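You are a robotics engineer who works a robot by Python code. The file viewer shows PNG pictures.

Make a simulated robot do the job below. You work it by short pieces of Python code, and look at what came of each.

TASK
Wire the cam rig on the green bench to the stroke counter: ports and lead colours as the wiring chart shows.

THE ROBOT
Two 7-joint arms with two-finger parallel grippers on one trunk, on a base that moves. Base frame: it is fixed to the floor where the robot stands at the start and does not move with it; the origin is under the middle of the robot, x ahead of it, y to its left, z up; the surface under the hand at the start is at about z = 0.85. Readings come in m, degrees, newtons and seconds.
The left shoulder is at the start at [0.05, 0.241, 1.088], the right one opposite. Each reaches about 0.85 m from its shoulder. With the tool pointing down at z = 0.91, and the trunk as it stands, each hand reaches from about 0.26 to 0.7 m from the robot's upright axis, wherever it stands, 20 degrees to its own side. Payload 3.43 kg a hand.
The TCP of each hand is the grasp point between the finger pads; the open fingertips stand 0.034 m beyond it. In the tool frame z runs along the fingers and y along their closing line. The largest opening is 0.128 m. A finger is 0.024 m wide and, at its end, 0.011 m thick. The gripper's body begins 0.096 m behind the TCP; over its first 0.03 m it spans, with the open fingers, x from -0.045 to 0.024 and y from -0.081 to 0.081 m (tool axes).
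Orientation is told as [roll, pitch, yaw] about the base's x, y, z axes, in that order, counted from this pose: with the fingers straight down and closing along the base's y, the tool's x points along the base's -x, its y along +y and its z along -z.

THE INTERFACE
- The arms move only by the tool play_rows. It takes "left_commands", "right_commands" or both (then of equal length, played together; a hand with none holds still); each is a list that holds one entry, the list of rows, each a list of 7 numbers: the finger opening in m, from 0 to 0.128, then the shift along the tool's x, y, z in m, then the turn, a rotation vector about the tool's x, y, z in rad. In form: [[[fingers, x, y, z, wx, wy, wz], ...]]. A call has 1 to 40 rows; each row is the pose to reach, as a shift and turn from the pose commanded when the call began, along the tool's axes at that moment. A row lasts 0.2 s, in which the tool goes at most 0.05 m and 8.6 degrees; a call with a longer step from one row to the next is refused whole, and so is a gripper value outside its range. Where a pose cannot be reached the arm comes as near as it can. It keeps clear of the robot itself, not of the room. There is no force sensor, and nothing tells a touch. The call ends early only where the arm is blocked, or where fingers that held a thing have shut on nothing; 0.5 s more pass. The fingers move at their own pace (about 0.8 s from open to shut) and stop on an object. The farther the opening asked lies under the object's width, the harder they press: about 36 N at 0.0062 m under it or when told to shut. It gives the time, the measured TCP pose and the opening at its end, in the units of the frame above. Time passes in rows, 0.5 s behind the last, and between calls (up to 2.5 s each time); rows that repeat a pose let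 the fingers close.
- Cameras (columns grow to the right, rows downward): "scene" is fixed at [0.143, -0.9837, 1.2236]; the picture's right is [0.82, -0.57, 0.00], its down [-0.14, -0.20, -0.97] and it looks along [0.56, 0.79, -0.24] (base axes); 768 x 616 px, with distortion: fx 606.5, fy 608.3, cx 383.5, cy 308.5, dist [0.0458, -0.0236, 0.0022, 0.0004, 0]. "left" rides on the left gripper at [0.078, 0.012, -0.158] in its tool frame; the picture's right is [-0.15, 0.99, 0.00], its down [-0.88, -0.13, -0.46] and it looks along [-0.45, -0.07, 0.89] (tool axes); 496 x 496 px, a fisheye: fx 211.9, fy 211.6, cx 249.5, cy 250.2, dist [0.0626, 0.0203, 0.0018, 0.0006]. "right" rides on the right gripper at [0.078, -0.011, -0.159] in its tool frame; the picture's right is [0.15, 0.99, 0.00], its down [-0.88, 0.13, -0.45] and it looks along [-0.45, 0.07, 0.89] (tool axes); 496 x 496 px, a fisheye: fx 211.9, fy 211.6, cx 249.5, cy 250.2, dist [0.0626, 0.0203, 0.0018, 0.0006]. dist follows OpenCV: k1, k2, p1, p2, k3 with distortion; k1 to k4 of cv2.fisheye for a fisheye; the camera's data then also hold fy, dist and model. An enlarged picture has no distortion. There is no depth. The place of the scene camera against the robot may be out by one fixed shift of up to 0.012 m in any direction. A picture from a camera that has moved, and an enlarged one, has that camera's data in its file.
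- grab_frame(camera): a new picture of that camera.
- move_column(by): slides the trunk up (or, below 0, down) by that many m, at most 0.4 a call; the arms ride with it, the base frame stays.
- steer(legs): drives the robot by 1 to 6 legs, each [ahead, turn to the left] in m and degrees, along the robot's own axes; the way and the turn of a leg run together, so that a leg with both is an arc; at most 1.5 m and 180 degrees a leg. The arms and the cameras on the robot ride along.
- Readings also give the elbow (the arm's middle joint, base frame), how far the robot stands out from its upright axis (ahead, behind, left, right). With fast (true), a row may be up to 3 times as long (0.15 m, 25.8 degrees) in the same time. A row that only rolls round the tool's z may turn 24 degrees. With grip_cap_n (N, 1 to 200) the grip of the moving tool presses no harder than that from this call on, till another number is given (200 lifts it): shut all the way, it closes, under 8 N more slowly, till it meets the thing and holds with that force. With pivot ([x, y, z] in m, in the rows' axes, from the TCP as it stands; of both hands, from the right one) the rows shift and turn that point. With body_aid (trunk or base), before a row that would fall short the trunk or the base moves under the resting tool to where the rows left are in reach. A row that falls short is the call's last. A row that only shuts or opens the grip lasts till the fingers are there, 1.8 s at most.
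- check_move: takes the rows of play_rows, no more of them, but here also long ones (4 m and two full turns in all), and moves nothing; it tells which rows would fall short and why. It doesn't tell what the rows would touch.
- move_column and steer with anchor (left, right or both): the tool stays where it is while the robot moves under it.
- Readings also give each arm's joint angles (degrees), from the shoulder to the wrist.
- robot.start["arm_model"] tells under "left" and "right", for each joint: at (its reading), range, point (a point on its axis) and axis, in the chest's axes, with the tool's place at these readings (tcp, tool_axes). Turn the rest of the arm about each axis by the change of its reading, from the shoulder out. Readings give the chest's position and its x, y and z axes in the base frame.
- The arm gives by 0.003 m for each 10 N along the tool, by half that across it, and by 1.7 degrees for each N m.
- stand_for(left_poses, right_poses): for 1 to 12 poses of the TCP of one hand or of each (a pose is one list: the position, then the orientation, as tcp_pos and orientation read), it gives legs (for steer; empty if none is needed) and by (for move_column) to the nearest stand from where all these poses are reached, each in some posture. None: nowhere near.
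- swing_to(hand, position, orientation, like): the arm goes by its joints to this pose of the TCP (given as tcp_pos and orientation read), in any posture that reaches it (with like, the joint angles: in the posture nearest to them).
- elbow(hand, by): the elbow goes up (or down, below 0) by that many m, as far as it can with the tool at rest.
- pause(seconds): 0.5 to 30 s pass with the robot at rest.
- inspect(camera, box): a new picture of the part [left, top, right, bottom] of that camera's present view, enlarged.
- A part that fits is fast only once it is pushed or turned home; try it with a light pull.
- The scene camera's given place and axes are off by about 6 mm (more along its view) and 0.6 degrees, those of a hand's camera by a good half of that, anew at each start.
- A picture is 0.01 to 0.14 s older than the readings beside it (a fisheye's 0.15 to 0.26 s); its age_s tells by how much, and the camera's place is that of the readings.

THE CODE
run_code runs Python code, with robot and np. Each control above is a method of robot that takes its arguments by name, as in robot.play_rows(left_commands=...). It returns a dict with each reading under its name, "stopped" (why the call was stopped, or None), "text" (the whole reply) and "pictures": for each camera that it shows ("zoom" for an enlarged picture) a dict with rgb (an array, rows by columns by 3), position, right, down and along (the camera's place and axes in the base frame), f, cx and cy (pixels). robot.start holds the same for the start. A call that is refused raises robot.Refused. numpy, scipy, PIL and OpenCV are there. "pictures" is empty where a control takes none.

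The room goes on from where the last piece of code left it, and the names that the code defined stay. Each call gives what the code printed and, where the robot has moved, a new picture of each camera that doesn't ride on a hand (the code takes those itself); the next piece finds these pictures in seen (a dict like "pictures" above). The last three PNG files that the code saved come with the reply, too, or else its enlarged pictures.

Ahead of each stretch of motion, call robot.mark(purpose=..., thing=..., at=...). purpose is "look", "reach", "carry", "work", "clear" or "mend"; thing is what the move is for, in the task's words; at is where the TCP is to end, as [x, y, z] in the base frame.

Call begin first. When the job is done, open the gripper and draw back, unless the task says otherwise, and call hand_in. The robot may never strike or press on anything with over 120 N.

Request:
begin()

```text
The code runs in /workdir/runs/start0.
clock: 0.0
left_tcp_pos: [0.3726, -0.0135, 1.1745]
left_orientation: [0.0, -0.1, -0.1]
left_opening: 0.128
left_joint angles: [128.6, 4.8, -80.2, 70.4, 124.5, -112.5, 76.1]
left_elbow: [0.2908, 0.2478, 1.2854]
right_tcp_pos: [0.3631, -0.3541, 1.1732]
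right_orientation: [0.0, 0.0, -0.1]
right_opening: 0.128
right_joint angles: [-10.6, 132.2, 38.7, 89.1, -46.1, 108.8, -154.4]
right_elbow: [0.1062, -0.463, 1.2988]
trunk travel left (down, up): [-0.259, 0.142]
robot x, y, heading: [-0.0019, -0.0, 0.3]
stands out: [0.417, 0.28, 0.312, 0.535]
chest position: [0.0004, 0.0006, 1.088]
chest axes: [[1.0, 0.0, 0.0], [0.0, 1.0, 0.0], [0.0, 0.0, 1.0]]
at 0 s; pictures: scene
```

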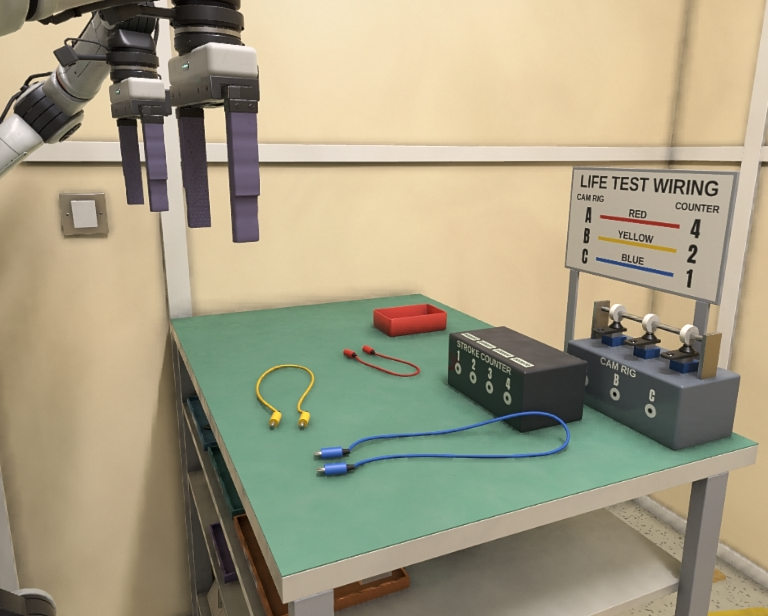

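```python
from PIL import Image
import json
print({k:(v if k not in('pictures','text') else '...') for k,v in robot.start.items()})
def save(p,name): Image.fromarray(p['rgb']).save(name)
r=robot.inspect(camera='scene',box=[540,150,768,460]); save(r['pictures']['zoom'],'a.png'); print(r['text'])
print({k:v for k,v in r['pictures']['zoom'].items() if k!='rgb'})
L=robot.grab_frame(camera='left'); R=robot.grab_frame(camera='right')
save(L['pictures']['left'],'l.png'); save(R['pictures']['right'],'r.png')
print({k:v for k,v in L['pictures']['left'].items() if k!='rgb'})
print({k:v for k,v in R['pictures']['right'].items() if k!='rgb'})
print({k:v for k,v in robot.start['pictures']['scene'].items() if k!='rgb'})
```

```text
{'stopped': None, 'text': '...', 'clock': 0.0, 'left_tcp_pos': [0.3726, -0.0135, 1.1745], 'left_orientation': [0.0, -0.1, -0.1], 'left_opening': 0.128, 'left_joint angles': [128.6, 4.8, -80.2, 70.4, 124.5, -112.5, 76.1], 'left_elbow': [0.2908, 0.2478, 1.2854], 'right_tcp_pos': [0.3631, -0.3541, 1.1732], 'right_orientation': [0.0, 0.0, -0.1], 'right_opening': 0.128, 'right_joint angles': [-10.6, 132.2, 38.7, 89.1, -46.1, 108.8, -154.4], 'right_elbow': [0.1062, -0.463, 1.2988], 'trunk travel left (down, up)': [-0.259, 0.142], 'robot x, y, heading': [-0.0019, -0.0, 0.3], 'stands out': [0.417, 0.28, 0.312, 0.535], 'chest position': [0.0004, 0.0006, 1.088], 'chest axes': [[1.0, 0.0, 0.0], [0.0, 1.0, 0.0], [0.0, 0.0, 1.0]], 'pictures': '...', 'arm_model': {'left': {'at': [128.59, 4.8, -80.19, 70.36, 124.5, -112.51, 76.07], 'range': [[-66.0, 170.0], [-23.0, 147.0], [-147.0, 147.0], [2.0, 144.0], [-164.0, 164.0], [-115.0, 115.0], [-172.0, 172.0]], 'point': [[0.05, 0.1768, 0.0], [0.05, 0.2412, 0.0], [0.1224, 0.2489, 0.0578], [0.2906, 0.2474, 0.1964], [0.3269, 0.1695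, 0.2436], [0.3723, -0.0134, 0.3216], [0.3723, -0.0134, 0.2666]], 'axis': [[0.0, -1.0, 0.0], [-0.6237, 0.0, 0.7816], [-0.7789, -0.0836, -0.6215], [0.6257, -0.1698, -0.7613], [-0.2223, 0.8967, -0.3827], [-0.9706, -0.2407, -0.0002], [-0.0001, -0.0001, 1.0]], 'slides': [False, False, False, False, False, False, False], 'tcp': [0.3723, -0.0134, 0.0856], 'tool_axes': [[-1.0, 0.0, -0.0001], [0.0, 1.0, 0.0001], [0.0001, 0.0001, -1.0]]}, 'right': {'at': [-10.65, 132.2, 38.74, 89.13, -46.13, 108.76, -154.39], 'range': [[-66.0, 170.0], [-23.0, 147.0], [-147.0, 147.0], [2.0, 144.0], [-164.0, 164.0], [-115.0, 115.0], [-172.0, 172.0]], 'point': [[0.05, -0.1767, 0.0], [0.05, -0.2411, 0.0], [0.0615, -0.31, 0.0614], [0.1055, -0.4624, 0.2109], [0.1897, -0.4381, 0.2548], [0.3639, -0.3546, 0.3204], [0.3639, -0.3546, 0.2654]], 'axis': [[0.0, -1.0, 0.0], [-0.9828, 0.0, 0.1848], [0.1241, -0.7408, 0.6601], [-0.5082, 0.5239, 0.6835], [0.854, 0.4091, 0.3215], [-0.4324, 0.9017, 0.0012], [-0.0007, 0.001, -1.0]], 'slides': [False, False, False, False, False, False, False], 'tcp': [0.3638, -0.3544, 0.0844], 'tool_axes': [[-1.0, -0.0001, 0.0007], [-0.0001, 1.0, 0.001], [-0.0007, 0.001, -1.0]]}}}
2.00 times; it has an f, cx and cy of its own
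{'position': array([ 0.143 , -0.9837,  1.2236]), 'right': array([ 0.8188, -0.5741,  0.    ]), 'down': array([-0.1397, -0.1992, -0.9699]), 'along': array([ 0.5568,  0.7942, -0.2433]), 'f': 1212.4, 'cx': -0.9, 'cy': 314.6, 'age_s': 0.042}
{'position': array([ 0.2951, -0.0018,  1.3319]), 'right': array([ 1.465e-01,  9.892e-01, -1.000e-04]), 'down': array([ 0.8792, -0.1302,  0.4583]), 'along': array([ 0.4533, -0.0673, -0.8888]), 'f': 211.9, 'cx': 249.5, 'cy': 250.2, 'fy': 211.6, 'dist': array([0.0626, 0.0203, 0.0018, 0.0006]), 'model': 'fisheye', 'age_s': 0.176}
{'position': array([ 0.2858, -0.3659,  1.3309]), 'right': array([-0.1468,  0.9892,  0.0022]), 'down': array([0.881 , 0.1297, 0.4549]), 'along': array([ 0.4498,  0.0688, -0.8905]), 'f': 211.9, 'cx': 249.5, 'cy': 250.2, 'fy': 211.6, 'dist': array([0.0626, 0.0203, 0.0018, 0.0006]), 'model': 'fisheye', 'age_s': 0.226}
{'position': array([ 0.143 , -0.9837,  1.2236]), 'right': array([ 0.8188, -0.5741,  0.    ]), 'down': array([-0.1397, -0.1992, -0.9699]), 'along': array([ 0.5568,  0.7942, -0.2433]), 'f': 606.5, 'cx': 383.5, 'cy': 308.5, 'fy': 608.3, 'dist': array([ 0.0458, -0.0236,  0.0022,  0.0004,  0.    ]), 'model': 'radial', 'age_s': 0.042}
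at 0 s; pictures: a.png, l.png, r.png
```

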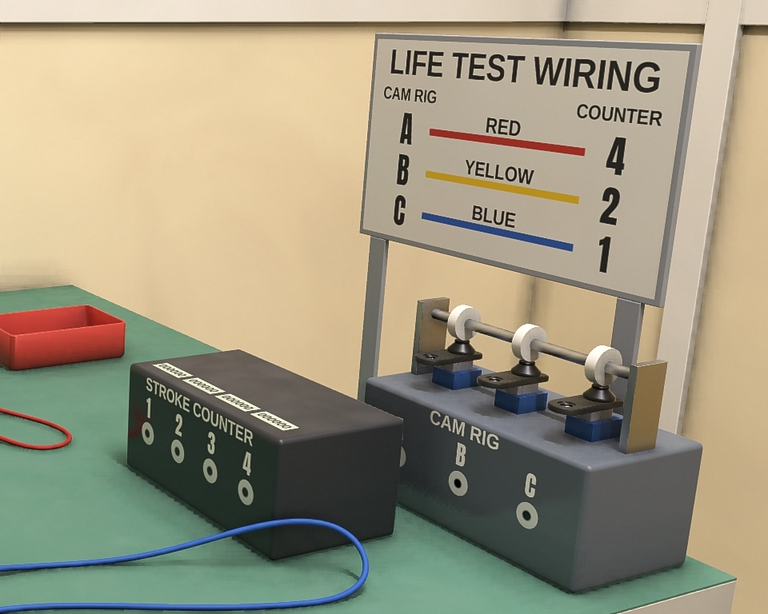

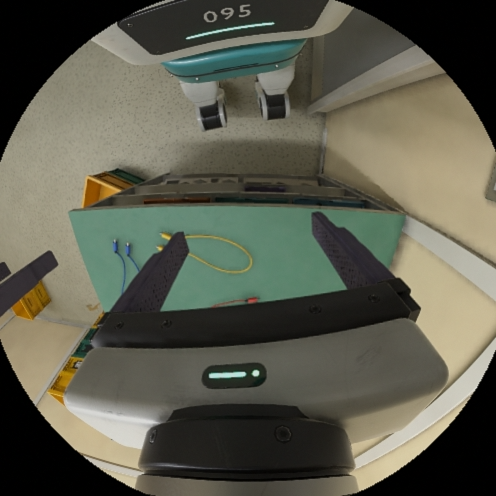

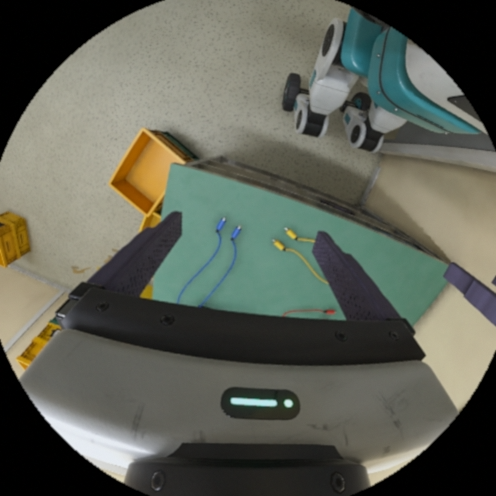

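```python
import cv2
from scipy.spatial.transform import Rotation as Rot
def ray(p,u,v):
    f=p['f']; fy=p.get('fy',f)
    K=np.array([[f,0,p['cx']],[0,fy,p['cy']],[0,0,1.]])
    pt=np.array([[[u,v]]],float)
    m=p.get('model')
    if m=='fisheye': x,y=cv2.fisheye.undistortPoints(pt,K,np.array(p['dist'],float))[0,0]
    elif m=='radial': x,y=cv2.undistortPoints(pt,K,np.array(p['dist'],float))[0,0]
    else: x,y=(u-p['cx'])/f,(v-p['cy'])/fy
    d=x*np.array(p['right'])+y*np.array(p['down'])+np.array(p['along'])
    return np.array(p['position'],float), d/np.linalg.norm(d)
def onz(p,u,v,z):
    o,d=ray(p,u,v); return o+d*(z-o[2])/d[2]
def proj(p,X):
    X=np.atleast_2d(np.array(X,float))-p['position']
    c=np.stack([X@p['right'],X@p['down'],X@p['along']],1)
    f=p['f']; fy=p.get('fy',f)
    K=np.array([[f,0,p['cx']],[0,fy,p['cy']],[0,0,1.]])
    m=p.get('model')
    if m=='fisheye': uv=cv2.fisheye.projectPoints(c[None],np.zeros(3),np.zeros(3),K,np.array(p['dist'],float))[0][0]
    elif m=='radial': uv=cv2.projectPoints(c,np.zeros(3),np.zeros(3),K,np.array(p['dist'],float))[0][:,0]
    else: uv=np.stack([f*c[:,0]/c[:,2]+p['cx'],fy*c[:,1]/c[:,2]+p['cy']],1)
    return uv
def tri(obs):
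    A=np.zeros((3,3));b=np.zeros(3);rs=[ray(*o) for o in obs]
    for o,d in rs:
        M=np.eye(3)-np.outer(d,d);A+=M;b+=M@o
    X=np.linalg.solve(A,b)
    return X,[round(float(np.linalg.norm(np.cross(X-o,d))),4) for o,d in rs]
def zoom(cam,box,name):
    r=robot.inspect(camera=cam,box=box); p=r['pictures']['zoom']; save(p,name); print(name,p['rgb'].shape,p['f'],p['cx'],p['cy']); return p
np.set_printoptions(precision=4,suppress=True)
S0=robot.start['pictures']['scene']; L0=L['pictures']['left']; R0=R['pictures']['right']
Z1=zoom('scene',[250,390,380,494],'a.png')
Z2=zoom('scene',[430,315,600,451],'b.png')
Z3=zoom('right',[200,195,320,315],'c.png')
```

```text
a.png (614, 768, 3) 3595.2 788.8 -477.8
b.png (614, 768, 3) 2755.2 -210.1 -28.5
c.png (496, 496, 3) 829.2 202.9 227.2
at 0 s; pictures: a.png, b.png, c.png
```

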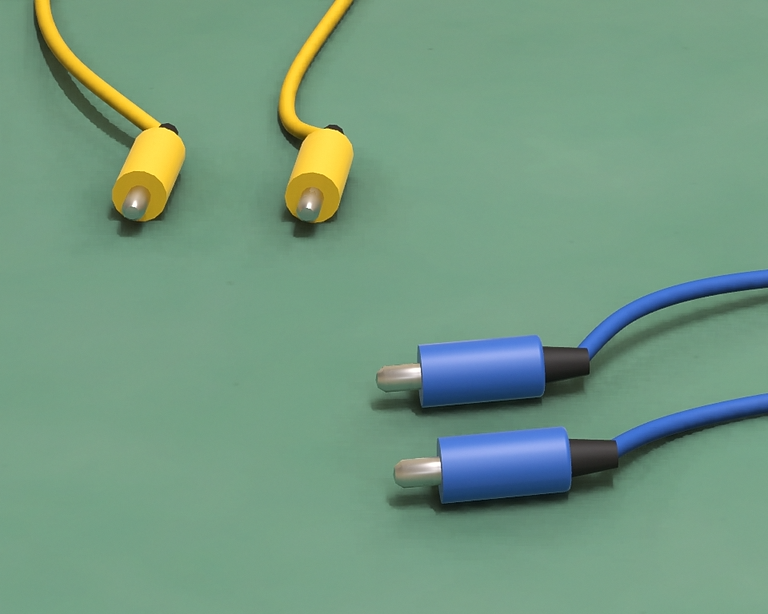

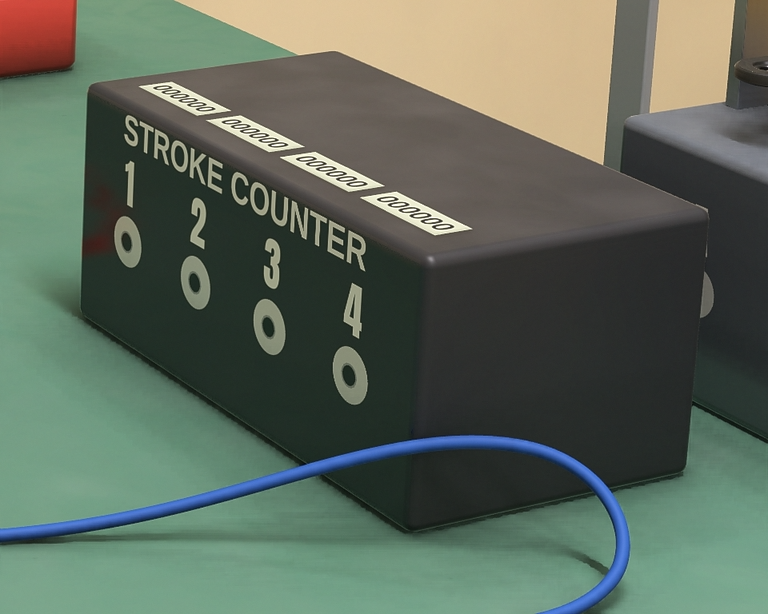

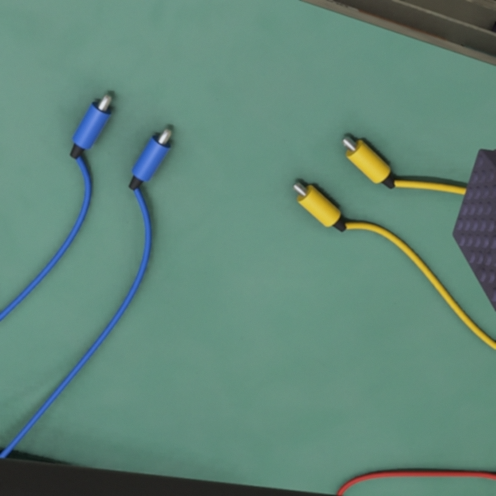

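```python
for n,a,b in [('blue1 tip',(394,473),(110,92)),('blue1 tail',(617,454),(75,155)),('blue2 tip',(376,379),(170,126)),('blue2 tail',(588,361),(133,187)),('y1 tip',(133,210),(346,138)),('y2 tip',(307,211),(296,184))]:
    print(n,tri([(Z1,*a),(Z3,*b)]))
for n,a in [('fl',(81,316)),('fr',(412,531)),('br',(686,471))]:
    print(n,onz(Z2,*a,0.85))
for n,a in [('t1',(283,577)),('t2',(757,444)),('t3',(171,320)),('t4',(420,294))]:
    print(n,onz(S0,*a,0.85))
Z4=zoom('scene',[325,315,455,419],'a.png')
Z5=zoom('scene',[555,290,765,458],'b.png')
Z6=zoom('left',[90,190,290,330],'c.png')
```

```text
blue1 tip (array([ 0.4494, -0.3986,  0.8593]), [0.0059, 0.0059])
blue1 tail (array([ 0.4925, -0.416 ,  0.8577]), [0.0052, 0.0052])
blue2 tip (array([ 0.4657, -0.3608,  0.8589]), [0.0062, 0.0062])
blue2 tail (array([ 0.5089, -0.3783,  0.8578]), [0.0054, 0.0054])
y1 tip (array([ 0.4584, -0.2541,  0.8593]), [0.0069, 0.0069])
y2 tip (array([ 0.4925, -0.2779,  0.8589]), [0.0063, 0.0063])
fl [ 0.7843 -0.2575  0.85  ]
fr [ 0.7483 -0.4541  0.85  ]
br [ 0.8541 -0.4744  0.85  ]
t1 [ 0.3457 -0.5344  0.85  ]
t2 [ 0.9824 -0.6528  0.85  ]
t3 [0.5272 0.4328 0.85  ]
t4 [1.177  0.3134 0.85  ]
a.png (614, 768, 3) 3584.1 345.6 -36.7
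b.png (614, 768, 3) 2238.1 -623.9 68.8
c.png (496, 496, 3) 440.5 407.3 221.3
at 0 s; pictures: a.png, b.png, c.png
```

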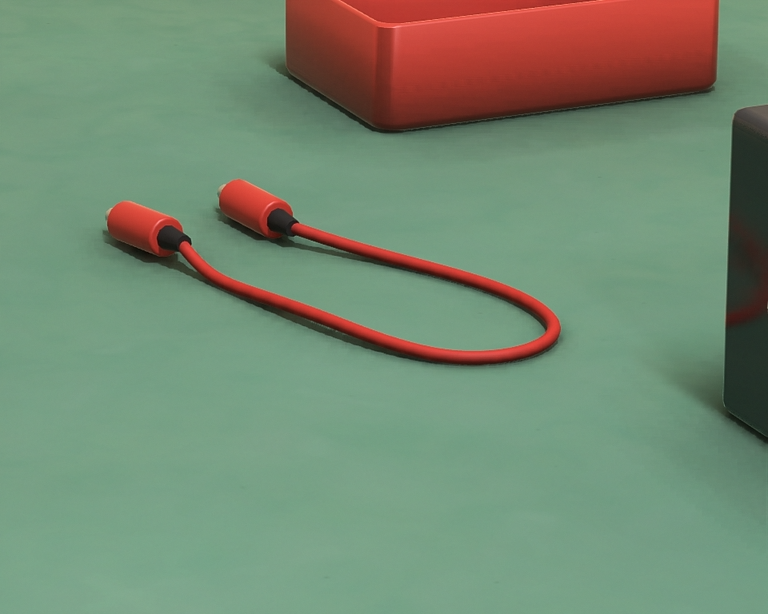

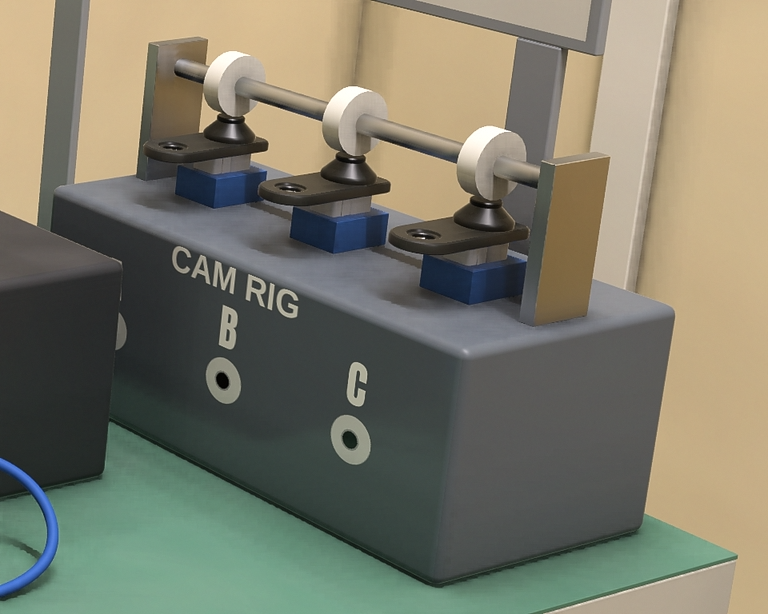

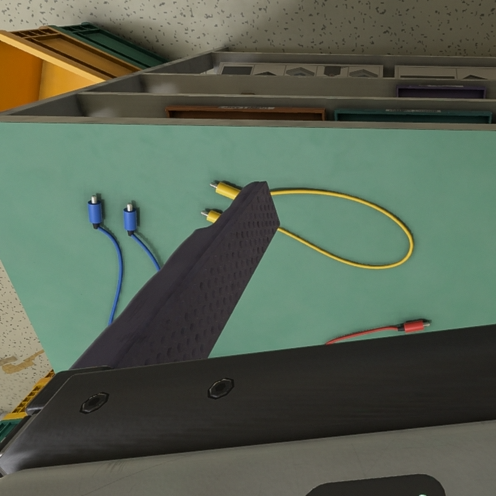

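```python
for n,a in [('rig fr',(437,586)),('rig br',(641,527)),('rig fl part',(112,419))]:
    print(n,onz(Z5,*a,0.85))
def onplane(p,u,v,P0,n):
    o,d=ray(p,u,v); return o+d*((P0-o)@n)/(d@n)
def vplane(A,B):
    t=(B-A);t[2]=0;t/=np.linalg.norm(t);return np.array([t[1],-t[0],0])
A=onz(Z5,437,586,.85);B=onz(Z5,112,419,.85);n=vplane(A,B);print(n,np.degrees(np.arctan2(n[1],n[0])))
for nm,a in [('C',(350,439)),('B',(222,380)),('A',(111,329)),('tl',(54,188)),('tr',(465,353))]:
    print(nm,onplane(Z5,*a,A,n))
A=onz(Z2,412,531,.85);B=onz(Z2,81,316,.85);n=vplane(A,B);print(n,np.degrees(np.arctan2(n[1],n[0])))
for nm,a in [('1',(127,241)),('2',(195,282)),('3',(268,327)),('4',(349,375)),('tl',(90,87)),('tr',(431,261))]:
    print(nm,onplane(Z2,*a,A,n))
for nm,a in [('r1 tip',(106,214)),('r1 tail',(186,244)),('r2 tip',(218,191)),('r2 tail',(294,227)),('loop',(555,330))]:
    print(nm,onz(Z4,*a,0.858))
def length(p,pts,z=0.853):
    X=np.array([onz(p,*a,z) for a in pts]);print(X[:,:2].round(3).tolist());return np.linalg.norm(np.diff(X,axis=0),axis=1).sum()
print('red',length(Z4,[(186,246),(210,275),(260,295),(340,323),(400,347),(470,358),(530,349),(555,328),(535,303),(480,282),(400,261),(294,229)]))
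print('yellow',length(S0,[(277,411),(262,400),(257,388),(263,375),(278,367),(296,366),(311,372),(314,381),(305,394),(298,406),(304,412)]))
print('blue',length(S0,[(349,451),(360,440),(380,436),(430,433),(470,426),(505,416),(535,412),(557,418),(569,433),(563,447),(540,454),(500,456),(440,456),(390,457),(368,460),(354,466)]))
print(tri([(Z6,430,322),(Z4,104,213)]),tri([(Z6,396,328),(Z4,186,244)]))
print(tri([(Z6,94,195),(Z3,110,92)]),tri([(Z6,130,202),(Z3,170,126)]),tri([(Z6,210,184),(Z3,346,138)]))
print(tri([(Z6,94,195),(Z1,394,473)]),tri([(Z6,130,202),(Z1,376,379)]),tri([(Z6,210,184),(Z1,133,210)]))
```

```text
rig fr [ 0.8724 -0.6032  0.85  ]
rig br [ 0.9809 -0.621   0.85  ]
rig fl part [ 0.9035 -0.4406  0.85  ]
[ 0.9823 -0.1875  0.    ] -10.808736184686992
C [ 0.8807 -0.5598  0.8889]
B [ 0.8927 -0.4972  0.8888]
A [ 0.9044 -0.4357  0.8887]
tl [ 0.9121 -0.3956  0.9391]
tr [ 0.8725 -0.6027  0.9384]
[ 0.9836 -0.1803  0.    ] -10.387343241840798
1 [ 0.7789 -0.2874  0.8893]
2 [ 0.7708 -0.3313  0.8889]
3 [ 0.7628 -0.3748  0.8882]
4 [ 0.7547 -0.4189  0.888 ]
tl [ 0.784  -0.2594  0.9393]
tr [ 0.7481 -0.4554  0.9385]
r1 tip [ 0.7215 -0.0218  0.858 ]
r1 tail [ 0.7263 -0.0628  0.858 ]
r2 tip [ 0.765  -0.0221  0.858 ]
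r2 tail [ 0.7643 -0.0684  0.858 ]
loop [ 0.7731 -0.1936  0.858 ]
[[0.733, -0.052], [0.724, -0.08], [0.726, -0.105], [0.732, -0.14], [0.735, -0.168], [0.746, -0.187], [0.765, -0.191], [0.783, -0.181], [0.792, -0.16], [0.79, -0.135], [0.781, -0.104], [0.772, -0.058]]
red 0.3082973942134147
[[0.499, -0.198], [0.498, -0.145], [0.512, -0.093], [0.546, -0.042], [0.585, -0.02], [0.614, -0.034], [0.621, -0.078], [0.604, -0.12], [0.565, -0.162], [0.533, -0.199], [0.53, -0.224]]
yellow 0.4668220558721772
[[0.52, -0.368], [0.549, -0.35], [0.578, -0.355], [0.639, -0.387], [0.7, -0.402], [0.766, -0.406], [0.813, -0.422], [0.823, -0.454], [0.797, -0.496], [0.757, -0.518], [0.717, -0.514], [0.671, -0.489], [0.608, -0.446], [0.554, -0.412], [0.527, -0.402], [0.504, -0.405]]
blue 0.7246683582570348
(array([ 0.707 , -0.0318,  0.8573]), [0.0088, 0.0088]) (array([ 0.7082, -0.0798,  0.8598]), [0.0086, 0.0086])
(array([ 0.4467, -0.397 ,  0.8567]), [0.0022, 0.0022]) (array([ 0.462 , -0.359 ,  0.8569]), [0.0016, 0.0016]) (array([ 0.4515, -0.2536,  0.8636]), [0.0016, 0.0016])
(array([ 0.4522, -0.3982,  0.8586]), [0.0038, 0.0038]) (array([ 0.4678, -0.3608,  0.8584]), [0.0045, 0.0045]) (array([ 0.4594, -0.2576,  0.8604]), [0.0049, 0.0049])
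at 0 s; pictures: none, as the robot has not moved
```

```python
Z7=zoom('scene',[520,335,648,437],'a.png')
Z8=zoom('left',[60,20,420,300],'b.png')
Z9=zoom('scene',[0,300,420,616],'c.png')
```

```text
a.png (614, 768, 3) 3676.5 -822.6 -157.5
b.png (496, 496, 3) 115.7 247.8 247.8
c.png (614, 768, 3) 1122.7 700.4 44.8
at 0 s; pictures: a.png, b.png, c.png
```

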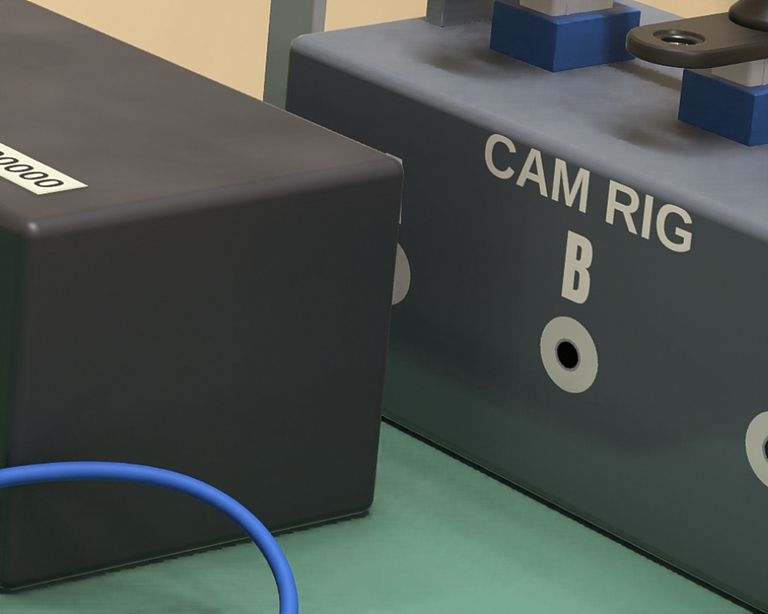

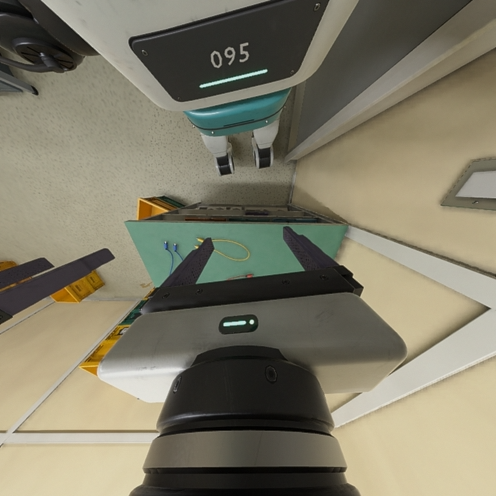

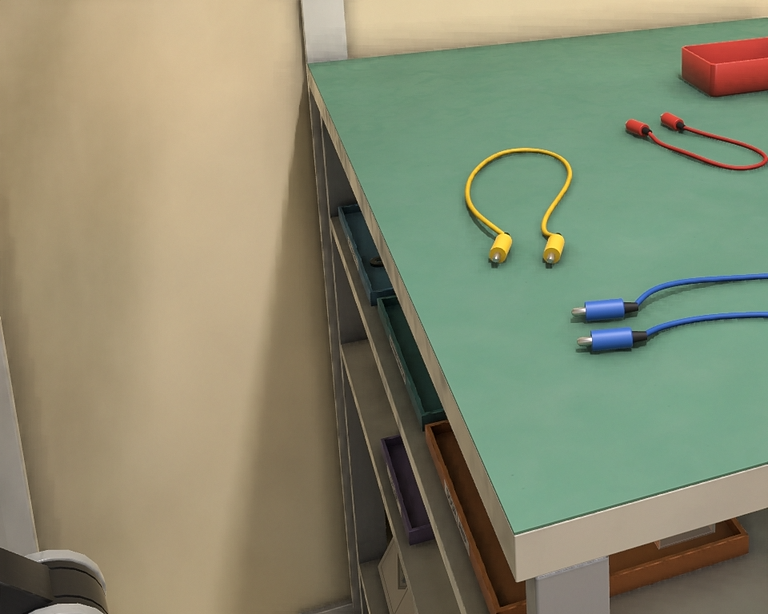

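```python
Z10=zoom('scene',[400,330,768,616],'a.png')
Z11=zoom('right',[0,110,250,400],'b.png')
Z12=zoom('right',[180,0,480,280],'c.png')
```

```text
a.png (614, 768, 3) 1285.0 -34.6 -35.3
b.png (496, 496, 3) 115.7 247.8 247.8
c.png (496, 496, 3) 185.4 98.2 397.4
at 0 s; pictures: a.png, b.png, c.png
```

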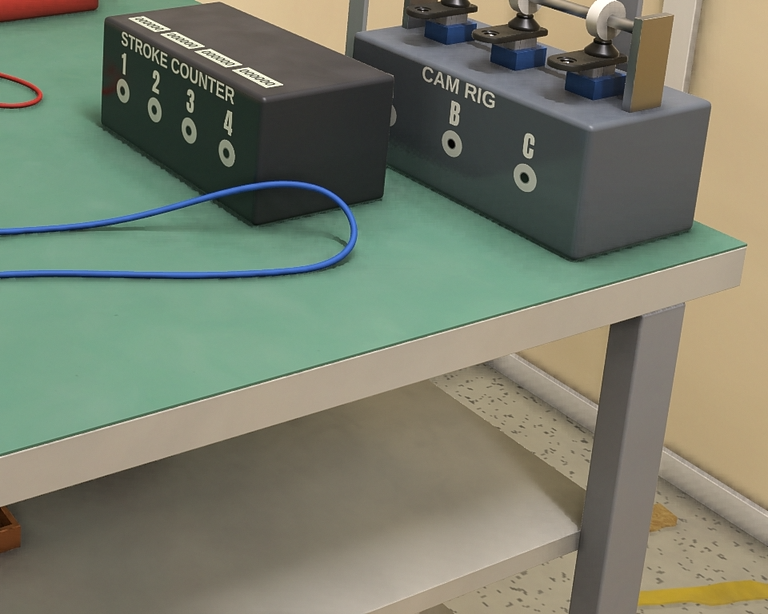

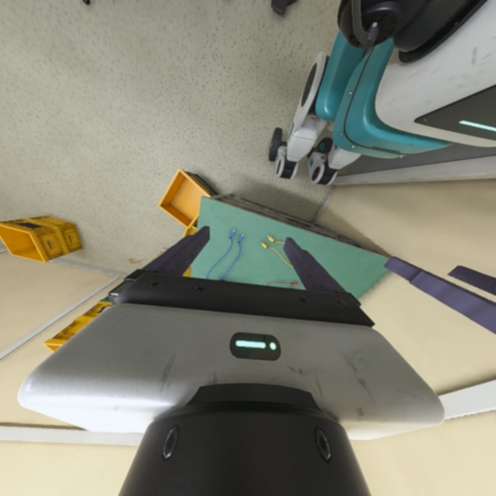

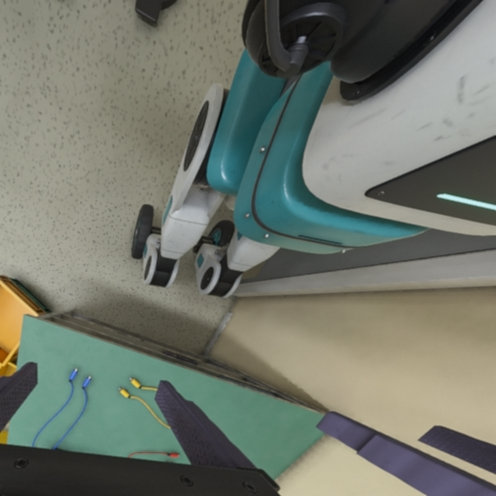

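```python
TH=np.radians(-10.6); U=np.array([np.cos(TH),np.sin(TH),0]); V=np.array([-np.sin(TH),np.cos(TH),0]); ZZ=np.array([0,0,1.])
def uv(X): X=np.array(X); return np.array([X@U,X@V,X[2]])
def xyz(u,v,z): return u*U+v*V+z*ZZ
print('knee R',tri([(L0,213,129),(R0,310,135)]),'knee L',tri([(L0,275,119),(R0,366,150)]))
for nm,a in [('crate',(143,130)),('crate',(111,183))]: print(nm,[uv(onz(R0,*a,z)) for z in (0.2,0.4,0.6)])
print('crate', uv(tri([(R0,143,130),(L0,86,176)])[0]))
for nm,p,a in [('corner',R0,(172,165)),('corner',L0,(70,212)),('cornerL',L0,(405,214)),('cornerL',R0,(447,264)),('edge',L0,(240,206)),('edge',R0,(290,198))]: print(nm,uv(onz(p,*a,0.85)))
Z8=zoom('left',[130,10,350,150],'a.png')
Z12=zoom('right',[270,10,470,170],'b.png')
Z13=zoom('scene',[90,0,400,250],'c.png')
# chart corners assuming plane u
for uu in (1.06,1.09,1.12):
    print(uu,[uv(onplane(S0,*a,xyz(uu,0,0),U)).round(3) for a in [(565,266),(719,304),(573,167),(739,170),(571,300),(701,320)]])
print([uv(onplane(Z5,*a,xyz(1.01,0,0),U)).round(3) for a in [(552,165),(535,324),(152,43)]], uv(onz(Z5,535,324,0.94)),uv(onz(Z5,587,316,0.94)))
```

```text
knee R (array([ 0.1909, -0.1331,  0.439 ]), [0.0047, 0.0047]) knee L (array([0.1928, 0.11  , 0.4689]), [0.0044, 0.0044])
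crate [array([ 0.4037, -0.8778,  0.2   ]), array([ 0.3939, -0.7769,  0.4   ]), array([ 0.3841, -0.6759,  0.6   ])]
crate [array([ 0.7392, -1.0269,  0.2   ]), array([ 0.67  , -0.8996,  0.4   ]), array([ 0.6009, -0.7723,  0.6   ])]
crate [ 0.3931 -0.8019  0.3513]
corner [ 0.4324 -0.4622  0.85  ]
corner [ 0.4354 -0.4548  0.85  ]
cornerL [0.4114 0.4814 0.85  ]
cornerL [0.4087 0.4377 0.85  ]
edge [0.4233 0.0353 0.85  ]
edge [ 0.421  -0.1815  0.85  ]
a.png (496, 496, 3) 170.2 364.8 364.8
b.png (496, 496, 3) 242.7 -24.7 520.4
c.png (614, 768, 3) 1506.6 724.9 758.8
1.06 [array([ 1.06 , -0.098,  1.033]), array([ 1.06, -0.4 ,  1.03]), array([ 1.06 , -0.099,  1.204]), array([ 1.06 , -0.401,  1.204]), array([ 1.06 , -0.12 ,  0.975]), array([ 1.06 , -0.377,  1.002])]
1.09 [array([ 1.09 , -0.064,  1.025]), array([ 1.09 , -0.378,  1.022]), array([ 1.09 , -0.065,  1.203]), array([ 1.09 , -0.379,  1.204]), array([ 1.09 , -0.087,  0.965]), array([ 1.09 , -0.354,  0.993])]
1.12 [array([ 1.12 , -0.03 ,  1.017]), array([ 1.12 , -0.356,  1.014]), array([ 1.12 , -0.031,  1.203]), array([ 1.12 , -0.358,  1.203]), array([ 1.12 , -0.053,  0.955]), array([ 1.12 , -0.331,  0.984])]
[array([ 1.01 , -0.424,  0.999]), array([ 1.01 , -0.426,  0.941]), array([ 1.01 , -0.229,  1.001])] [ 1.0116 -0.4248  0.94  ] [ 1.0359 -0.4269  0.94  ]
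at 0 s; pictures: a.png, b.png, c.png
```

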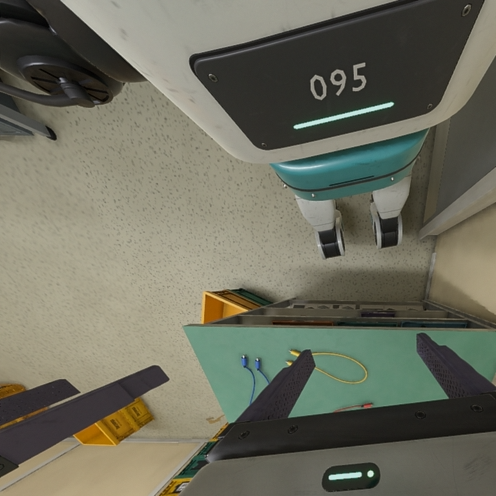

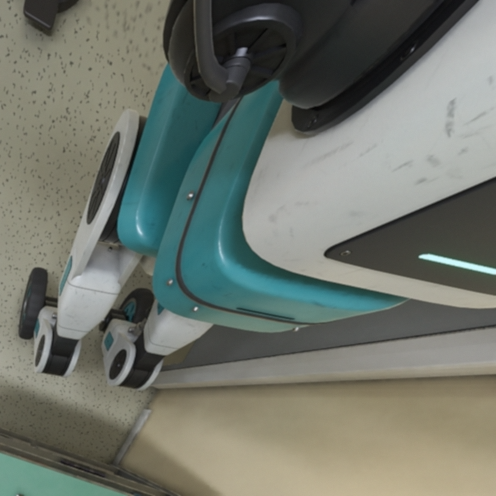

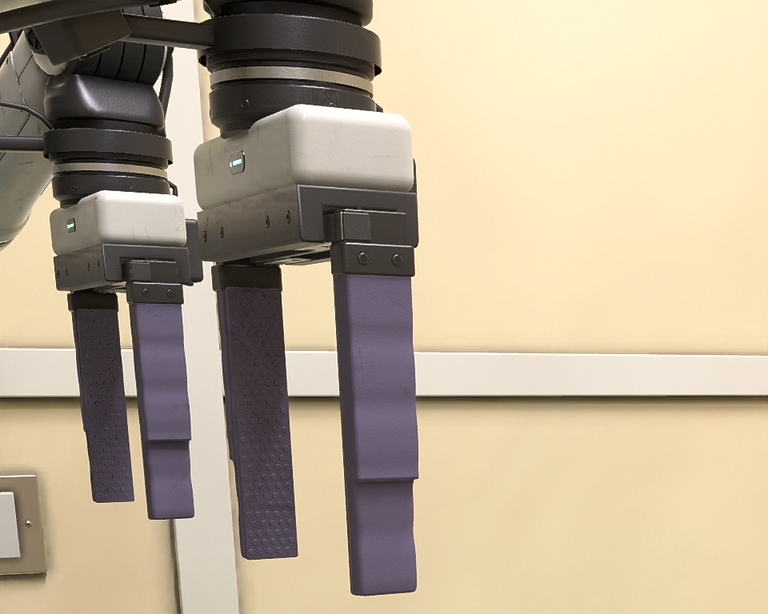

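```python
from scipy.optimize import least_squares
AM=robot.start['arm_model']
def fk(h,q,full=False):
    m=AM[h]; Rm=np.eye(3); t=np.zeros(3); pts=[]
    for i in range(7):
        a=np.array(m['axis'][i]);a=a/np.linalg.norm(a);p=np.array(m['point'][i])
        pts.append(Rm@p+t)
        Ri=Rot.from_rotvec(a*np.radians(q[i]-m['at'][i])).as_matrix()
        t=t+Rm@(p-Ri@p); Rm=Rm@Ri
    P=Rm@np.array(m['tcp'])+t; Rt=Rm@np.array(m['tool_axes']).T
    return (P,Rt,pts) if full else (P,Rt)
def ori(phi,tau,bench=True):
    a=np.radians(phi)+(TH if bench else 0);t=np.radians(tau);d=np.array([np.cos(a),np.sin(a),0])
    x=np.cos(t)*d+np.sin(t)*ZZ; z=np.sin(t)*d-np.cos(t)*ZZ
    return np.stack([x,np.cross(z,x),z],1)
def ik(h,P,Rt,q0,w=0.002):
    rg=np.array(AM[h]['range']);mid=rg.mean(1);hw=(rg[:,1]-rg[:,0])/2
    def f(q):
        p,r=fk(h,q); return np.r_[(p-P)*10,Rot.from_matrix(r@Rt.T).as_rotvec(),w*((q-mid)/hw)**3]
    s=least_squares(f,np.clip(q0,rg[:,0]+1,rg[:,1]-1),bounds=(rg[:,0],rg[:,1]),max_nfev=80)
    return s.x,np.linalg.norm(s.fun[:6])
def rpy(Rt): return Rot.from_matrix(Rt@np.diag([-1,1,-1.])).as_euler('xyz',degrees=True)
def tipPose(u,v,z,phi,tau):
    Rt=ori(phi,tau); return xyz(u,v,z)-0.03*Rt[:,2],Rt
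def poses(tau):
    return {'cnt':tipPose(0.87,-0.21,0.915,90,0),'red1':tipPose(0.705,0.08,0.86,105,tau),'red2':tipPose(0.75,0.08,0.86,100,tau),'p4':tipPose(0.76,-0.273,0.89,0,tau),'p1':tipPose(0.76,-0.139,0.89,0,tau),'A':tipPose(0.955,-0.262,0.89,0,tau),'C':tipPose(0.955,-0.388,0.89,0,tau),'y1':tipPose(0.503,-0.143,0.86,-112,tau),'b1':tipPose(0.536,-0.312,0.86,169,tau)}
for (bu,bv,hd,hz,tau) in [(0.2,-0.09,0,1.088,35),(0.24,-0.09,0,1.19,30)]:
    print(bu,bv,hd,hz,tau)
    Rb=Rot.from_euler('z',TH+np.radians(hd)).as_matrix(); Pb=xyz(bu,bv,hz)
    for k,(P,Rt) in poses(tau).items():
        best=None
        for q0 in ([60,60,0,60,0,70,0],[60,60,0,60,0,70,-120],[60,60,0,60,0,70,120],[20,100,40,70,-50,80,0]):
            q,e=ik('right',Rb.T@(P-Pb),Rb.T@Rt,np.array(q0,float))
            if best is None or e<best[1]-1e-3: best=(q,e)
            if e<1e-3:break
        print(' ',k,best[0].round(0),round(best[1],4))
for tau in (25,35):
    print(robot.stand_for(right_poses=[list(map(float,np.r_[P,rpy(Rt)])) for P,Rt in poses(tau).values()]))
print('pelvis',tri([(Z8,312,187),(Z12,170,283)]),tri([(Z8,406,177),(Z12,297,328)]),'chest',tri([(Z8,213,78),(Z12,345,257)]))
```

```text
0.2 -0.09 0 1.088 35
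  cnt [ 99.  -7. -91.   8. -88.  93. -75.] 0.1065
  red1 [ 87.  -1. -86.  55. -68.  70. -54.] 0.0
  red2 [ 87.  -7. -85.  40. -66.  71. -58.] 0.0
  p4 [  86.   46.  -82.  115. -122.   83.   68.] 0.0
  p1 [  83.   22.  -78.  104. -129.   94.   77.] 0.0001
  A [  87.   20.  -79.   56. -119.   68.   38.] 0.0001
  C [  83.   32.  -71.   57. -117.   67.   24.] 0.0
  y1 [ 107.   -5. -108.   92.  -60.  103. -158.] 0.0
  b1 [  95.   48.  -98.   97.  -57.  103. -119.] 0.0001
0.24 -0.09 0 1.19 30
  cnt [ 90.   6. -92.  36. -89.  89. -60.] 0.0
  red1 [ 74.  -1. -85.  63. -85.  66. -46.] 0.0
  red2 [ 77.  -4. -87.  51. -80.  64. -50.] 0.0
  p4 [  60.   46.  -69.  118. -136.   86.   66.] 0.0
  p1 [  73.   23.  -84.  107. -135.   90.   82.] 0.0
  A [  74.   22.  -73.   63. -128.   69.   41.] 0.0001
  C [  70.   35.  -65.   64. -123.   67.   27.] 0.0
  y1 [  88.   -1. -106.  101.  -79.   99. -146.] 0.0
  b1 [  63.   53.  -75.  108.  -80.  101. -113.] 0.0001
{'stopped': None, 'text': 'legs: [[0.0, -76.0], [0.3092, 0.0], [0.0, 136.0]]\nby: 0.0', 'legs': [[0.0, -76.0], [0.3092, 0.0], [0.0, 136.0]], 'by': 0.0, 'pictures': {}}
{'stopped': None, 'text': 'legs: [[0.0, -71.6], [0.2372, 0.0], [0.0, 131.6]]\nby: 0.0', 'legs': [[0.0, -71.6], [0.2372, 0.0], [0.0, 131.6]], 'by': 0.0, 'pictures': {}}
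pelvis (array([ 0.0967, -0.0904,  0.8284]), [0.0098, 0.0098]) (array([0.1291, 0.1031, 0.8706]), [0.0064, 0.0064]) chest (array([ 0.1429, -0.1063,  1.0898]), [0.0138, 0.0138])
at 0 s; pictures: scene
```

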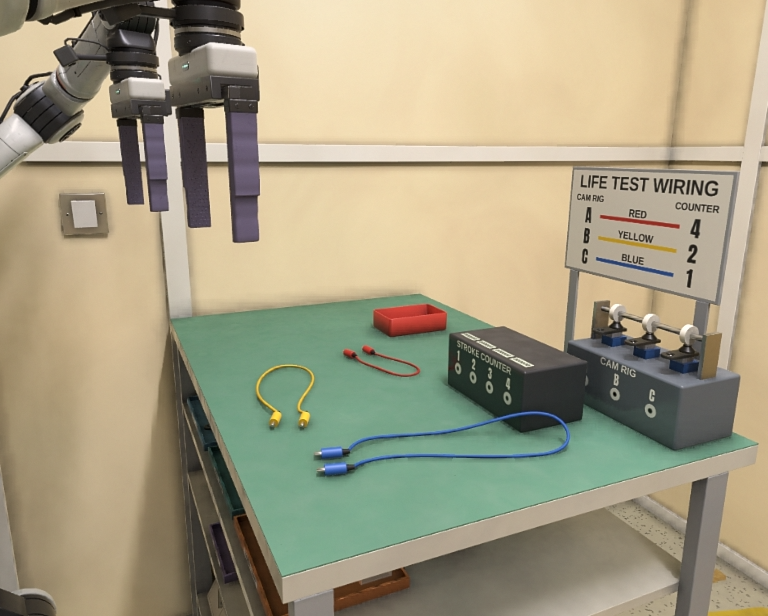

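```python
C1=zoom('scene',[110,150,280,286],'a.png')
C2=zoom('right',[140,170,360,330],'b.png')
print(robot.grab_frame(camera='right')['text'])
print('thing on floor',uv(onz(Z12,150,20,0.03)), 'wall',uv(onz(Z8,428,290,0.0)),uv(onz(Z8,422,228,0.0)))
print(robot.check_move(right_commands=[[[0.128,-0.1,0,0.1,0,0,0]]]))
```

```text
a.png (614, 768, 3) 2755.2 1234.9 716.2
b.png (496, 496, 3) 425.2 246.5 248.3
taken
thing on floor [-0.7496 -0.1406  0.03  ] wall [0.3558 0.5087 0.    ] [0.0058 0.3978 0.    ]
{'stopped': None, 'text': 'every row is in reach', 'every row is in reach': '', 'pictures': {}}
at 0 s; pictures: scene, a.png, b.png
```

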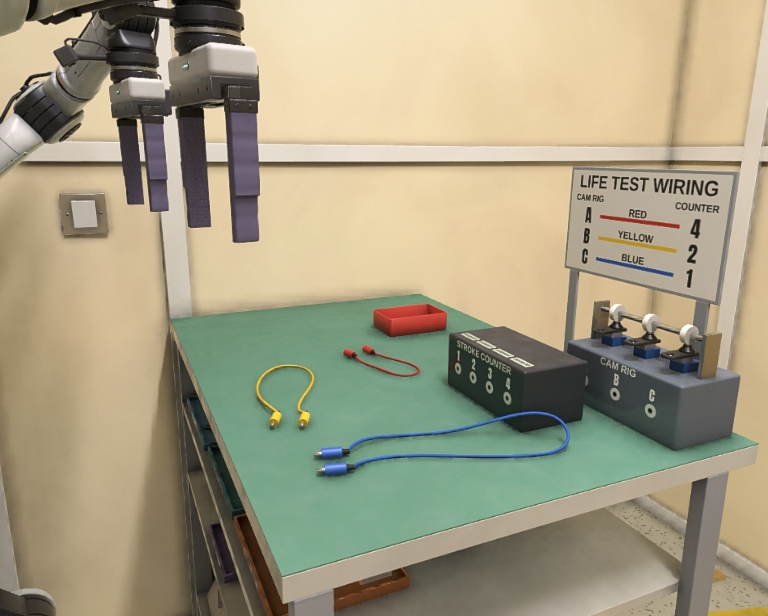

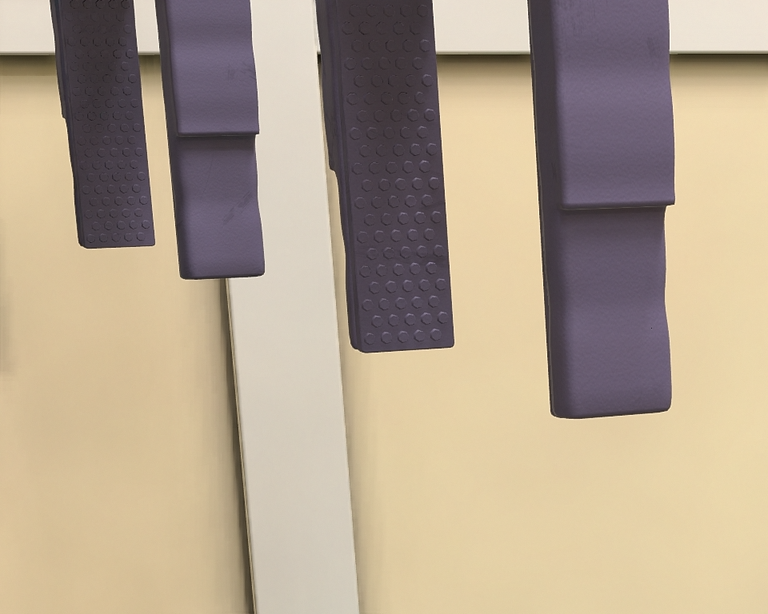

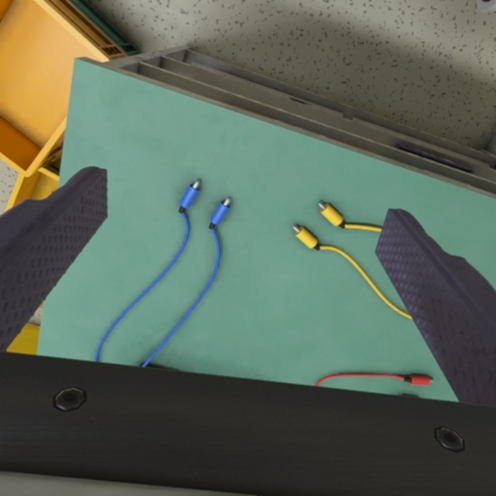

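```python
robot.mark(purpose='reach',thing='stroke counter',at=[0.82,-0.365,0.95])
r=robot.move_column(by=0.11); print(r['text'])
L1=robot.grab_frame(camera='left')['pictures']['left']; R1=robot.grab_frame(camera='right')['pictures']['right']
K1=zoom('left',[170,60,330,220],'a.png'); K2=zoom('right',[250,60,410,220],'b.png')
```

```text
clock: 1.9
left_tcp_pos: [0.3738, -0.0137, 1.2825]
left_orientation: [0.0, -0.1, -0.1]
left_opening: 0.128
left_joint angles: [128.6, 4.8, -80.3, 70.4, 124.5, -112.4, 76.0]
left_elbow: [0.2895, 0.2485, 1.3945]
right_tcp_pos: [0.3643, -0.3546, 1.2807]
right_orientation: [0.0, 0.1, -0.1]
right_opening: 0.128
right_joint angles: [-10.5, 132.2, 38.5, 89.4, -46.1, 108.6, -154.4]
right_elbow: [0.1059, -0.4605, 1.4087]
trunk travel left (down, up): [-0.369, 0.032]
robot x, y, heading: [-0.0019, -0.0, 0.3]
stands out: [0.418, 0.28, 0.312, 0.535]
chest position: [0.0008, -0.0005, 1.1979]
chest axes: [[1.0, 0.0, -0.0002], [0.0, 1.0, 0.0], [0.0002, 0.0, 1.0]]
a.png (496, 496, 3) 471.9 246.3 563.6
b.png (496, 496, 3) 398.5 14.3 553.0
at 2 s; pictures: scene, a.png, b.png
```

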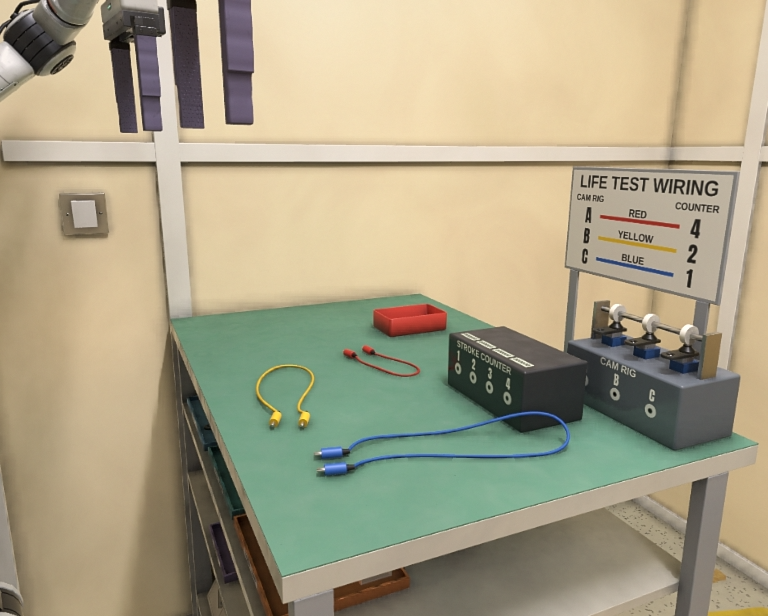

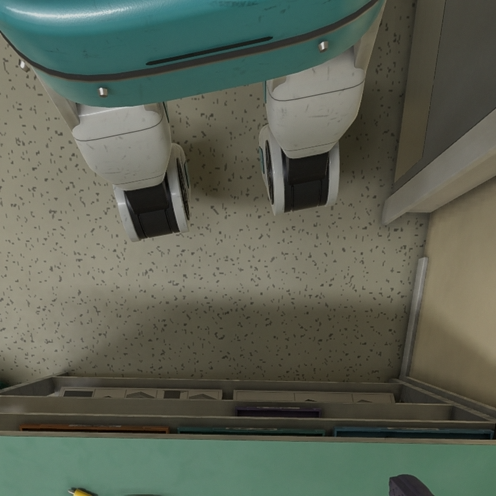

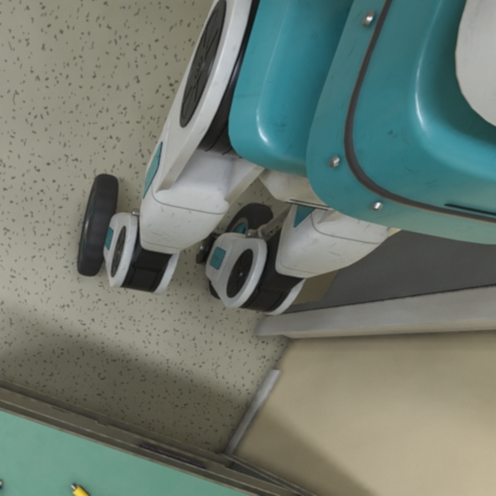

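```python
print('knee R',tri([(K1,158,237),(K2,138,291)]),'knee L',tri([(K1,306,209),(K2,256,311)]))
print('bolts',tri([(K1,103,91),(K2,377,206)]),tri([(K1,22,65),(K2,335,162)]))
print('edge',uv(onz(K1,20,437,.85)),uv(onz(K1,480,446,.85)))
print('door frame',uv(onz(K1,384,224,0)),uv(onz(K2,256,334,0)), 'leg',uv(onz(K1,402,379,0)))
# pelvis front line: bolt x + bulge
for z in (0.92,0.95,0.98): print(onz(K1,230,93,z))
```

```text
knee R (array([ 0.1466, -0.1311,  0.4737]), [0.0002, 0.0002]) knee L (array([0.1446, 0.1215, 0.4736]), [0.0001, 0.0001])
bolts (array([ 0.1392, -0.0786,  1.0065]), [0.0026, 0.0026]) (array([ 0.1191, -0.1286,  1.0078]), [0.0028, 0.0028])
edge [ 0.4287 -0.2222  0.85  ] [0.4173 0.3503 0.85  ]
door frame [0.059  0.3905 0.    ] [0.06   0.4045 0.    ] leg [0.4188 0.5048 0.    ]
[0.1279 0.0094 0.92  ]
[0.1375 0.0087 0.95  ]
[0.1471 0.008  0.98  ]
at 2 s; pictures: none, as the robot has not moved
```

```python
r=robot.steer(legs=[[0.06,-43],[0.185,35]]); print(r['text'])
L2=robot.grab_frame(camera='left')['pictures']['left']; R2=robot.grab_frame(camera='right')['pictures']['right']
save(L2,'a.png'); save(R2,'b.png')
K3=zoom('right',[170,190,330,350],'c.png')
```

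```text
clock: 9.6
left_tcp_pos: [0.472, -0.2417, 1.2841]
left_orientation: [0.0, 0.0, -24.4]
left_opening: 0.128
left_joint angles: [128.6, 4.7, -80.2, 70.3, 124.5, -112.5, 76.1]
left_elbow: [0.5047, 0.0302, 1.3942]
right_tcp_pos: [0.3233, -0.5485, 1.2823]
right_orientation: [0.1, 0.0, -24.3]
right_opening: 0.128
right_joint angles: [-10.6, 132.3, 38.6, 89.0, -46.0, 108.7, -154.5]
right_elbow: [0.0447, -0.5439, 1.4108]
trunk travel left (down, up): [-0.369, 0.032]
robot x, y, heading: [0.1387, -0.0773, -24.3]
stands out: [0.417, 0.28, 0.312, 0.535]
chest position: [0.1366, -0.0761, 1.1979]
chest axes: [[0.911, -0.4125, 0.0], [0.4125, 0.911, 0.0], [0.0, 0.0, 1.0]]
stopped in leg 2: the robot was blocked (the scanner: something stands in the base's way); the commanded pose is now the measured one
c.png (496, 496, 3) 592.9 246.1 182.6
at 10 s; pictures: scene, a.png, b.png, c.png
```

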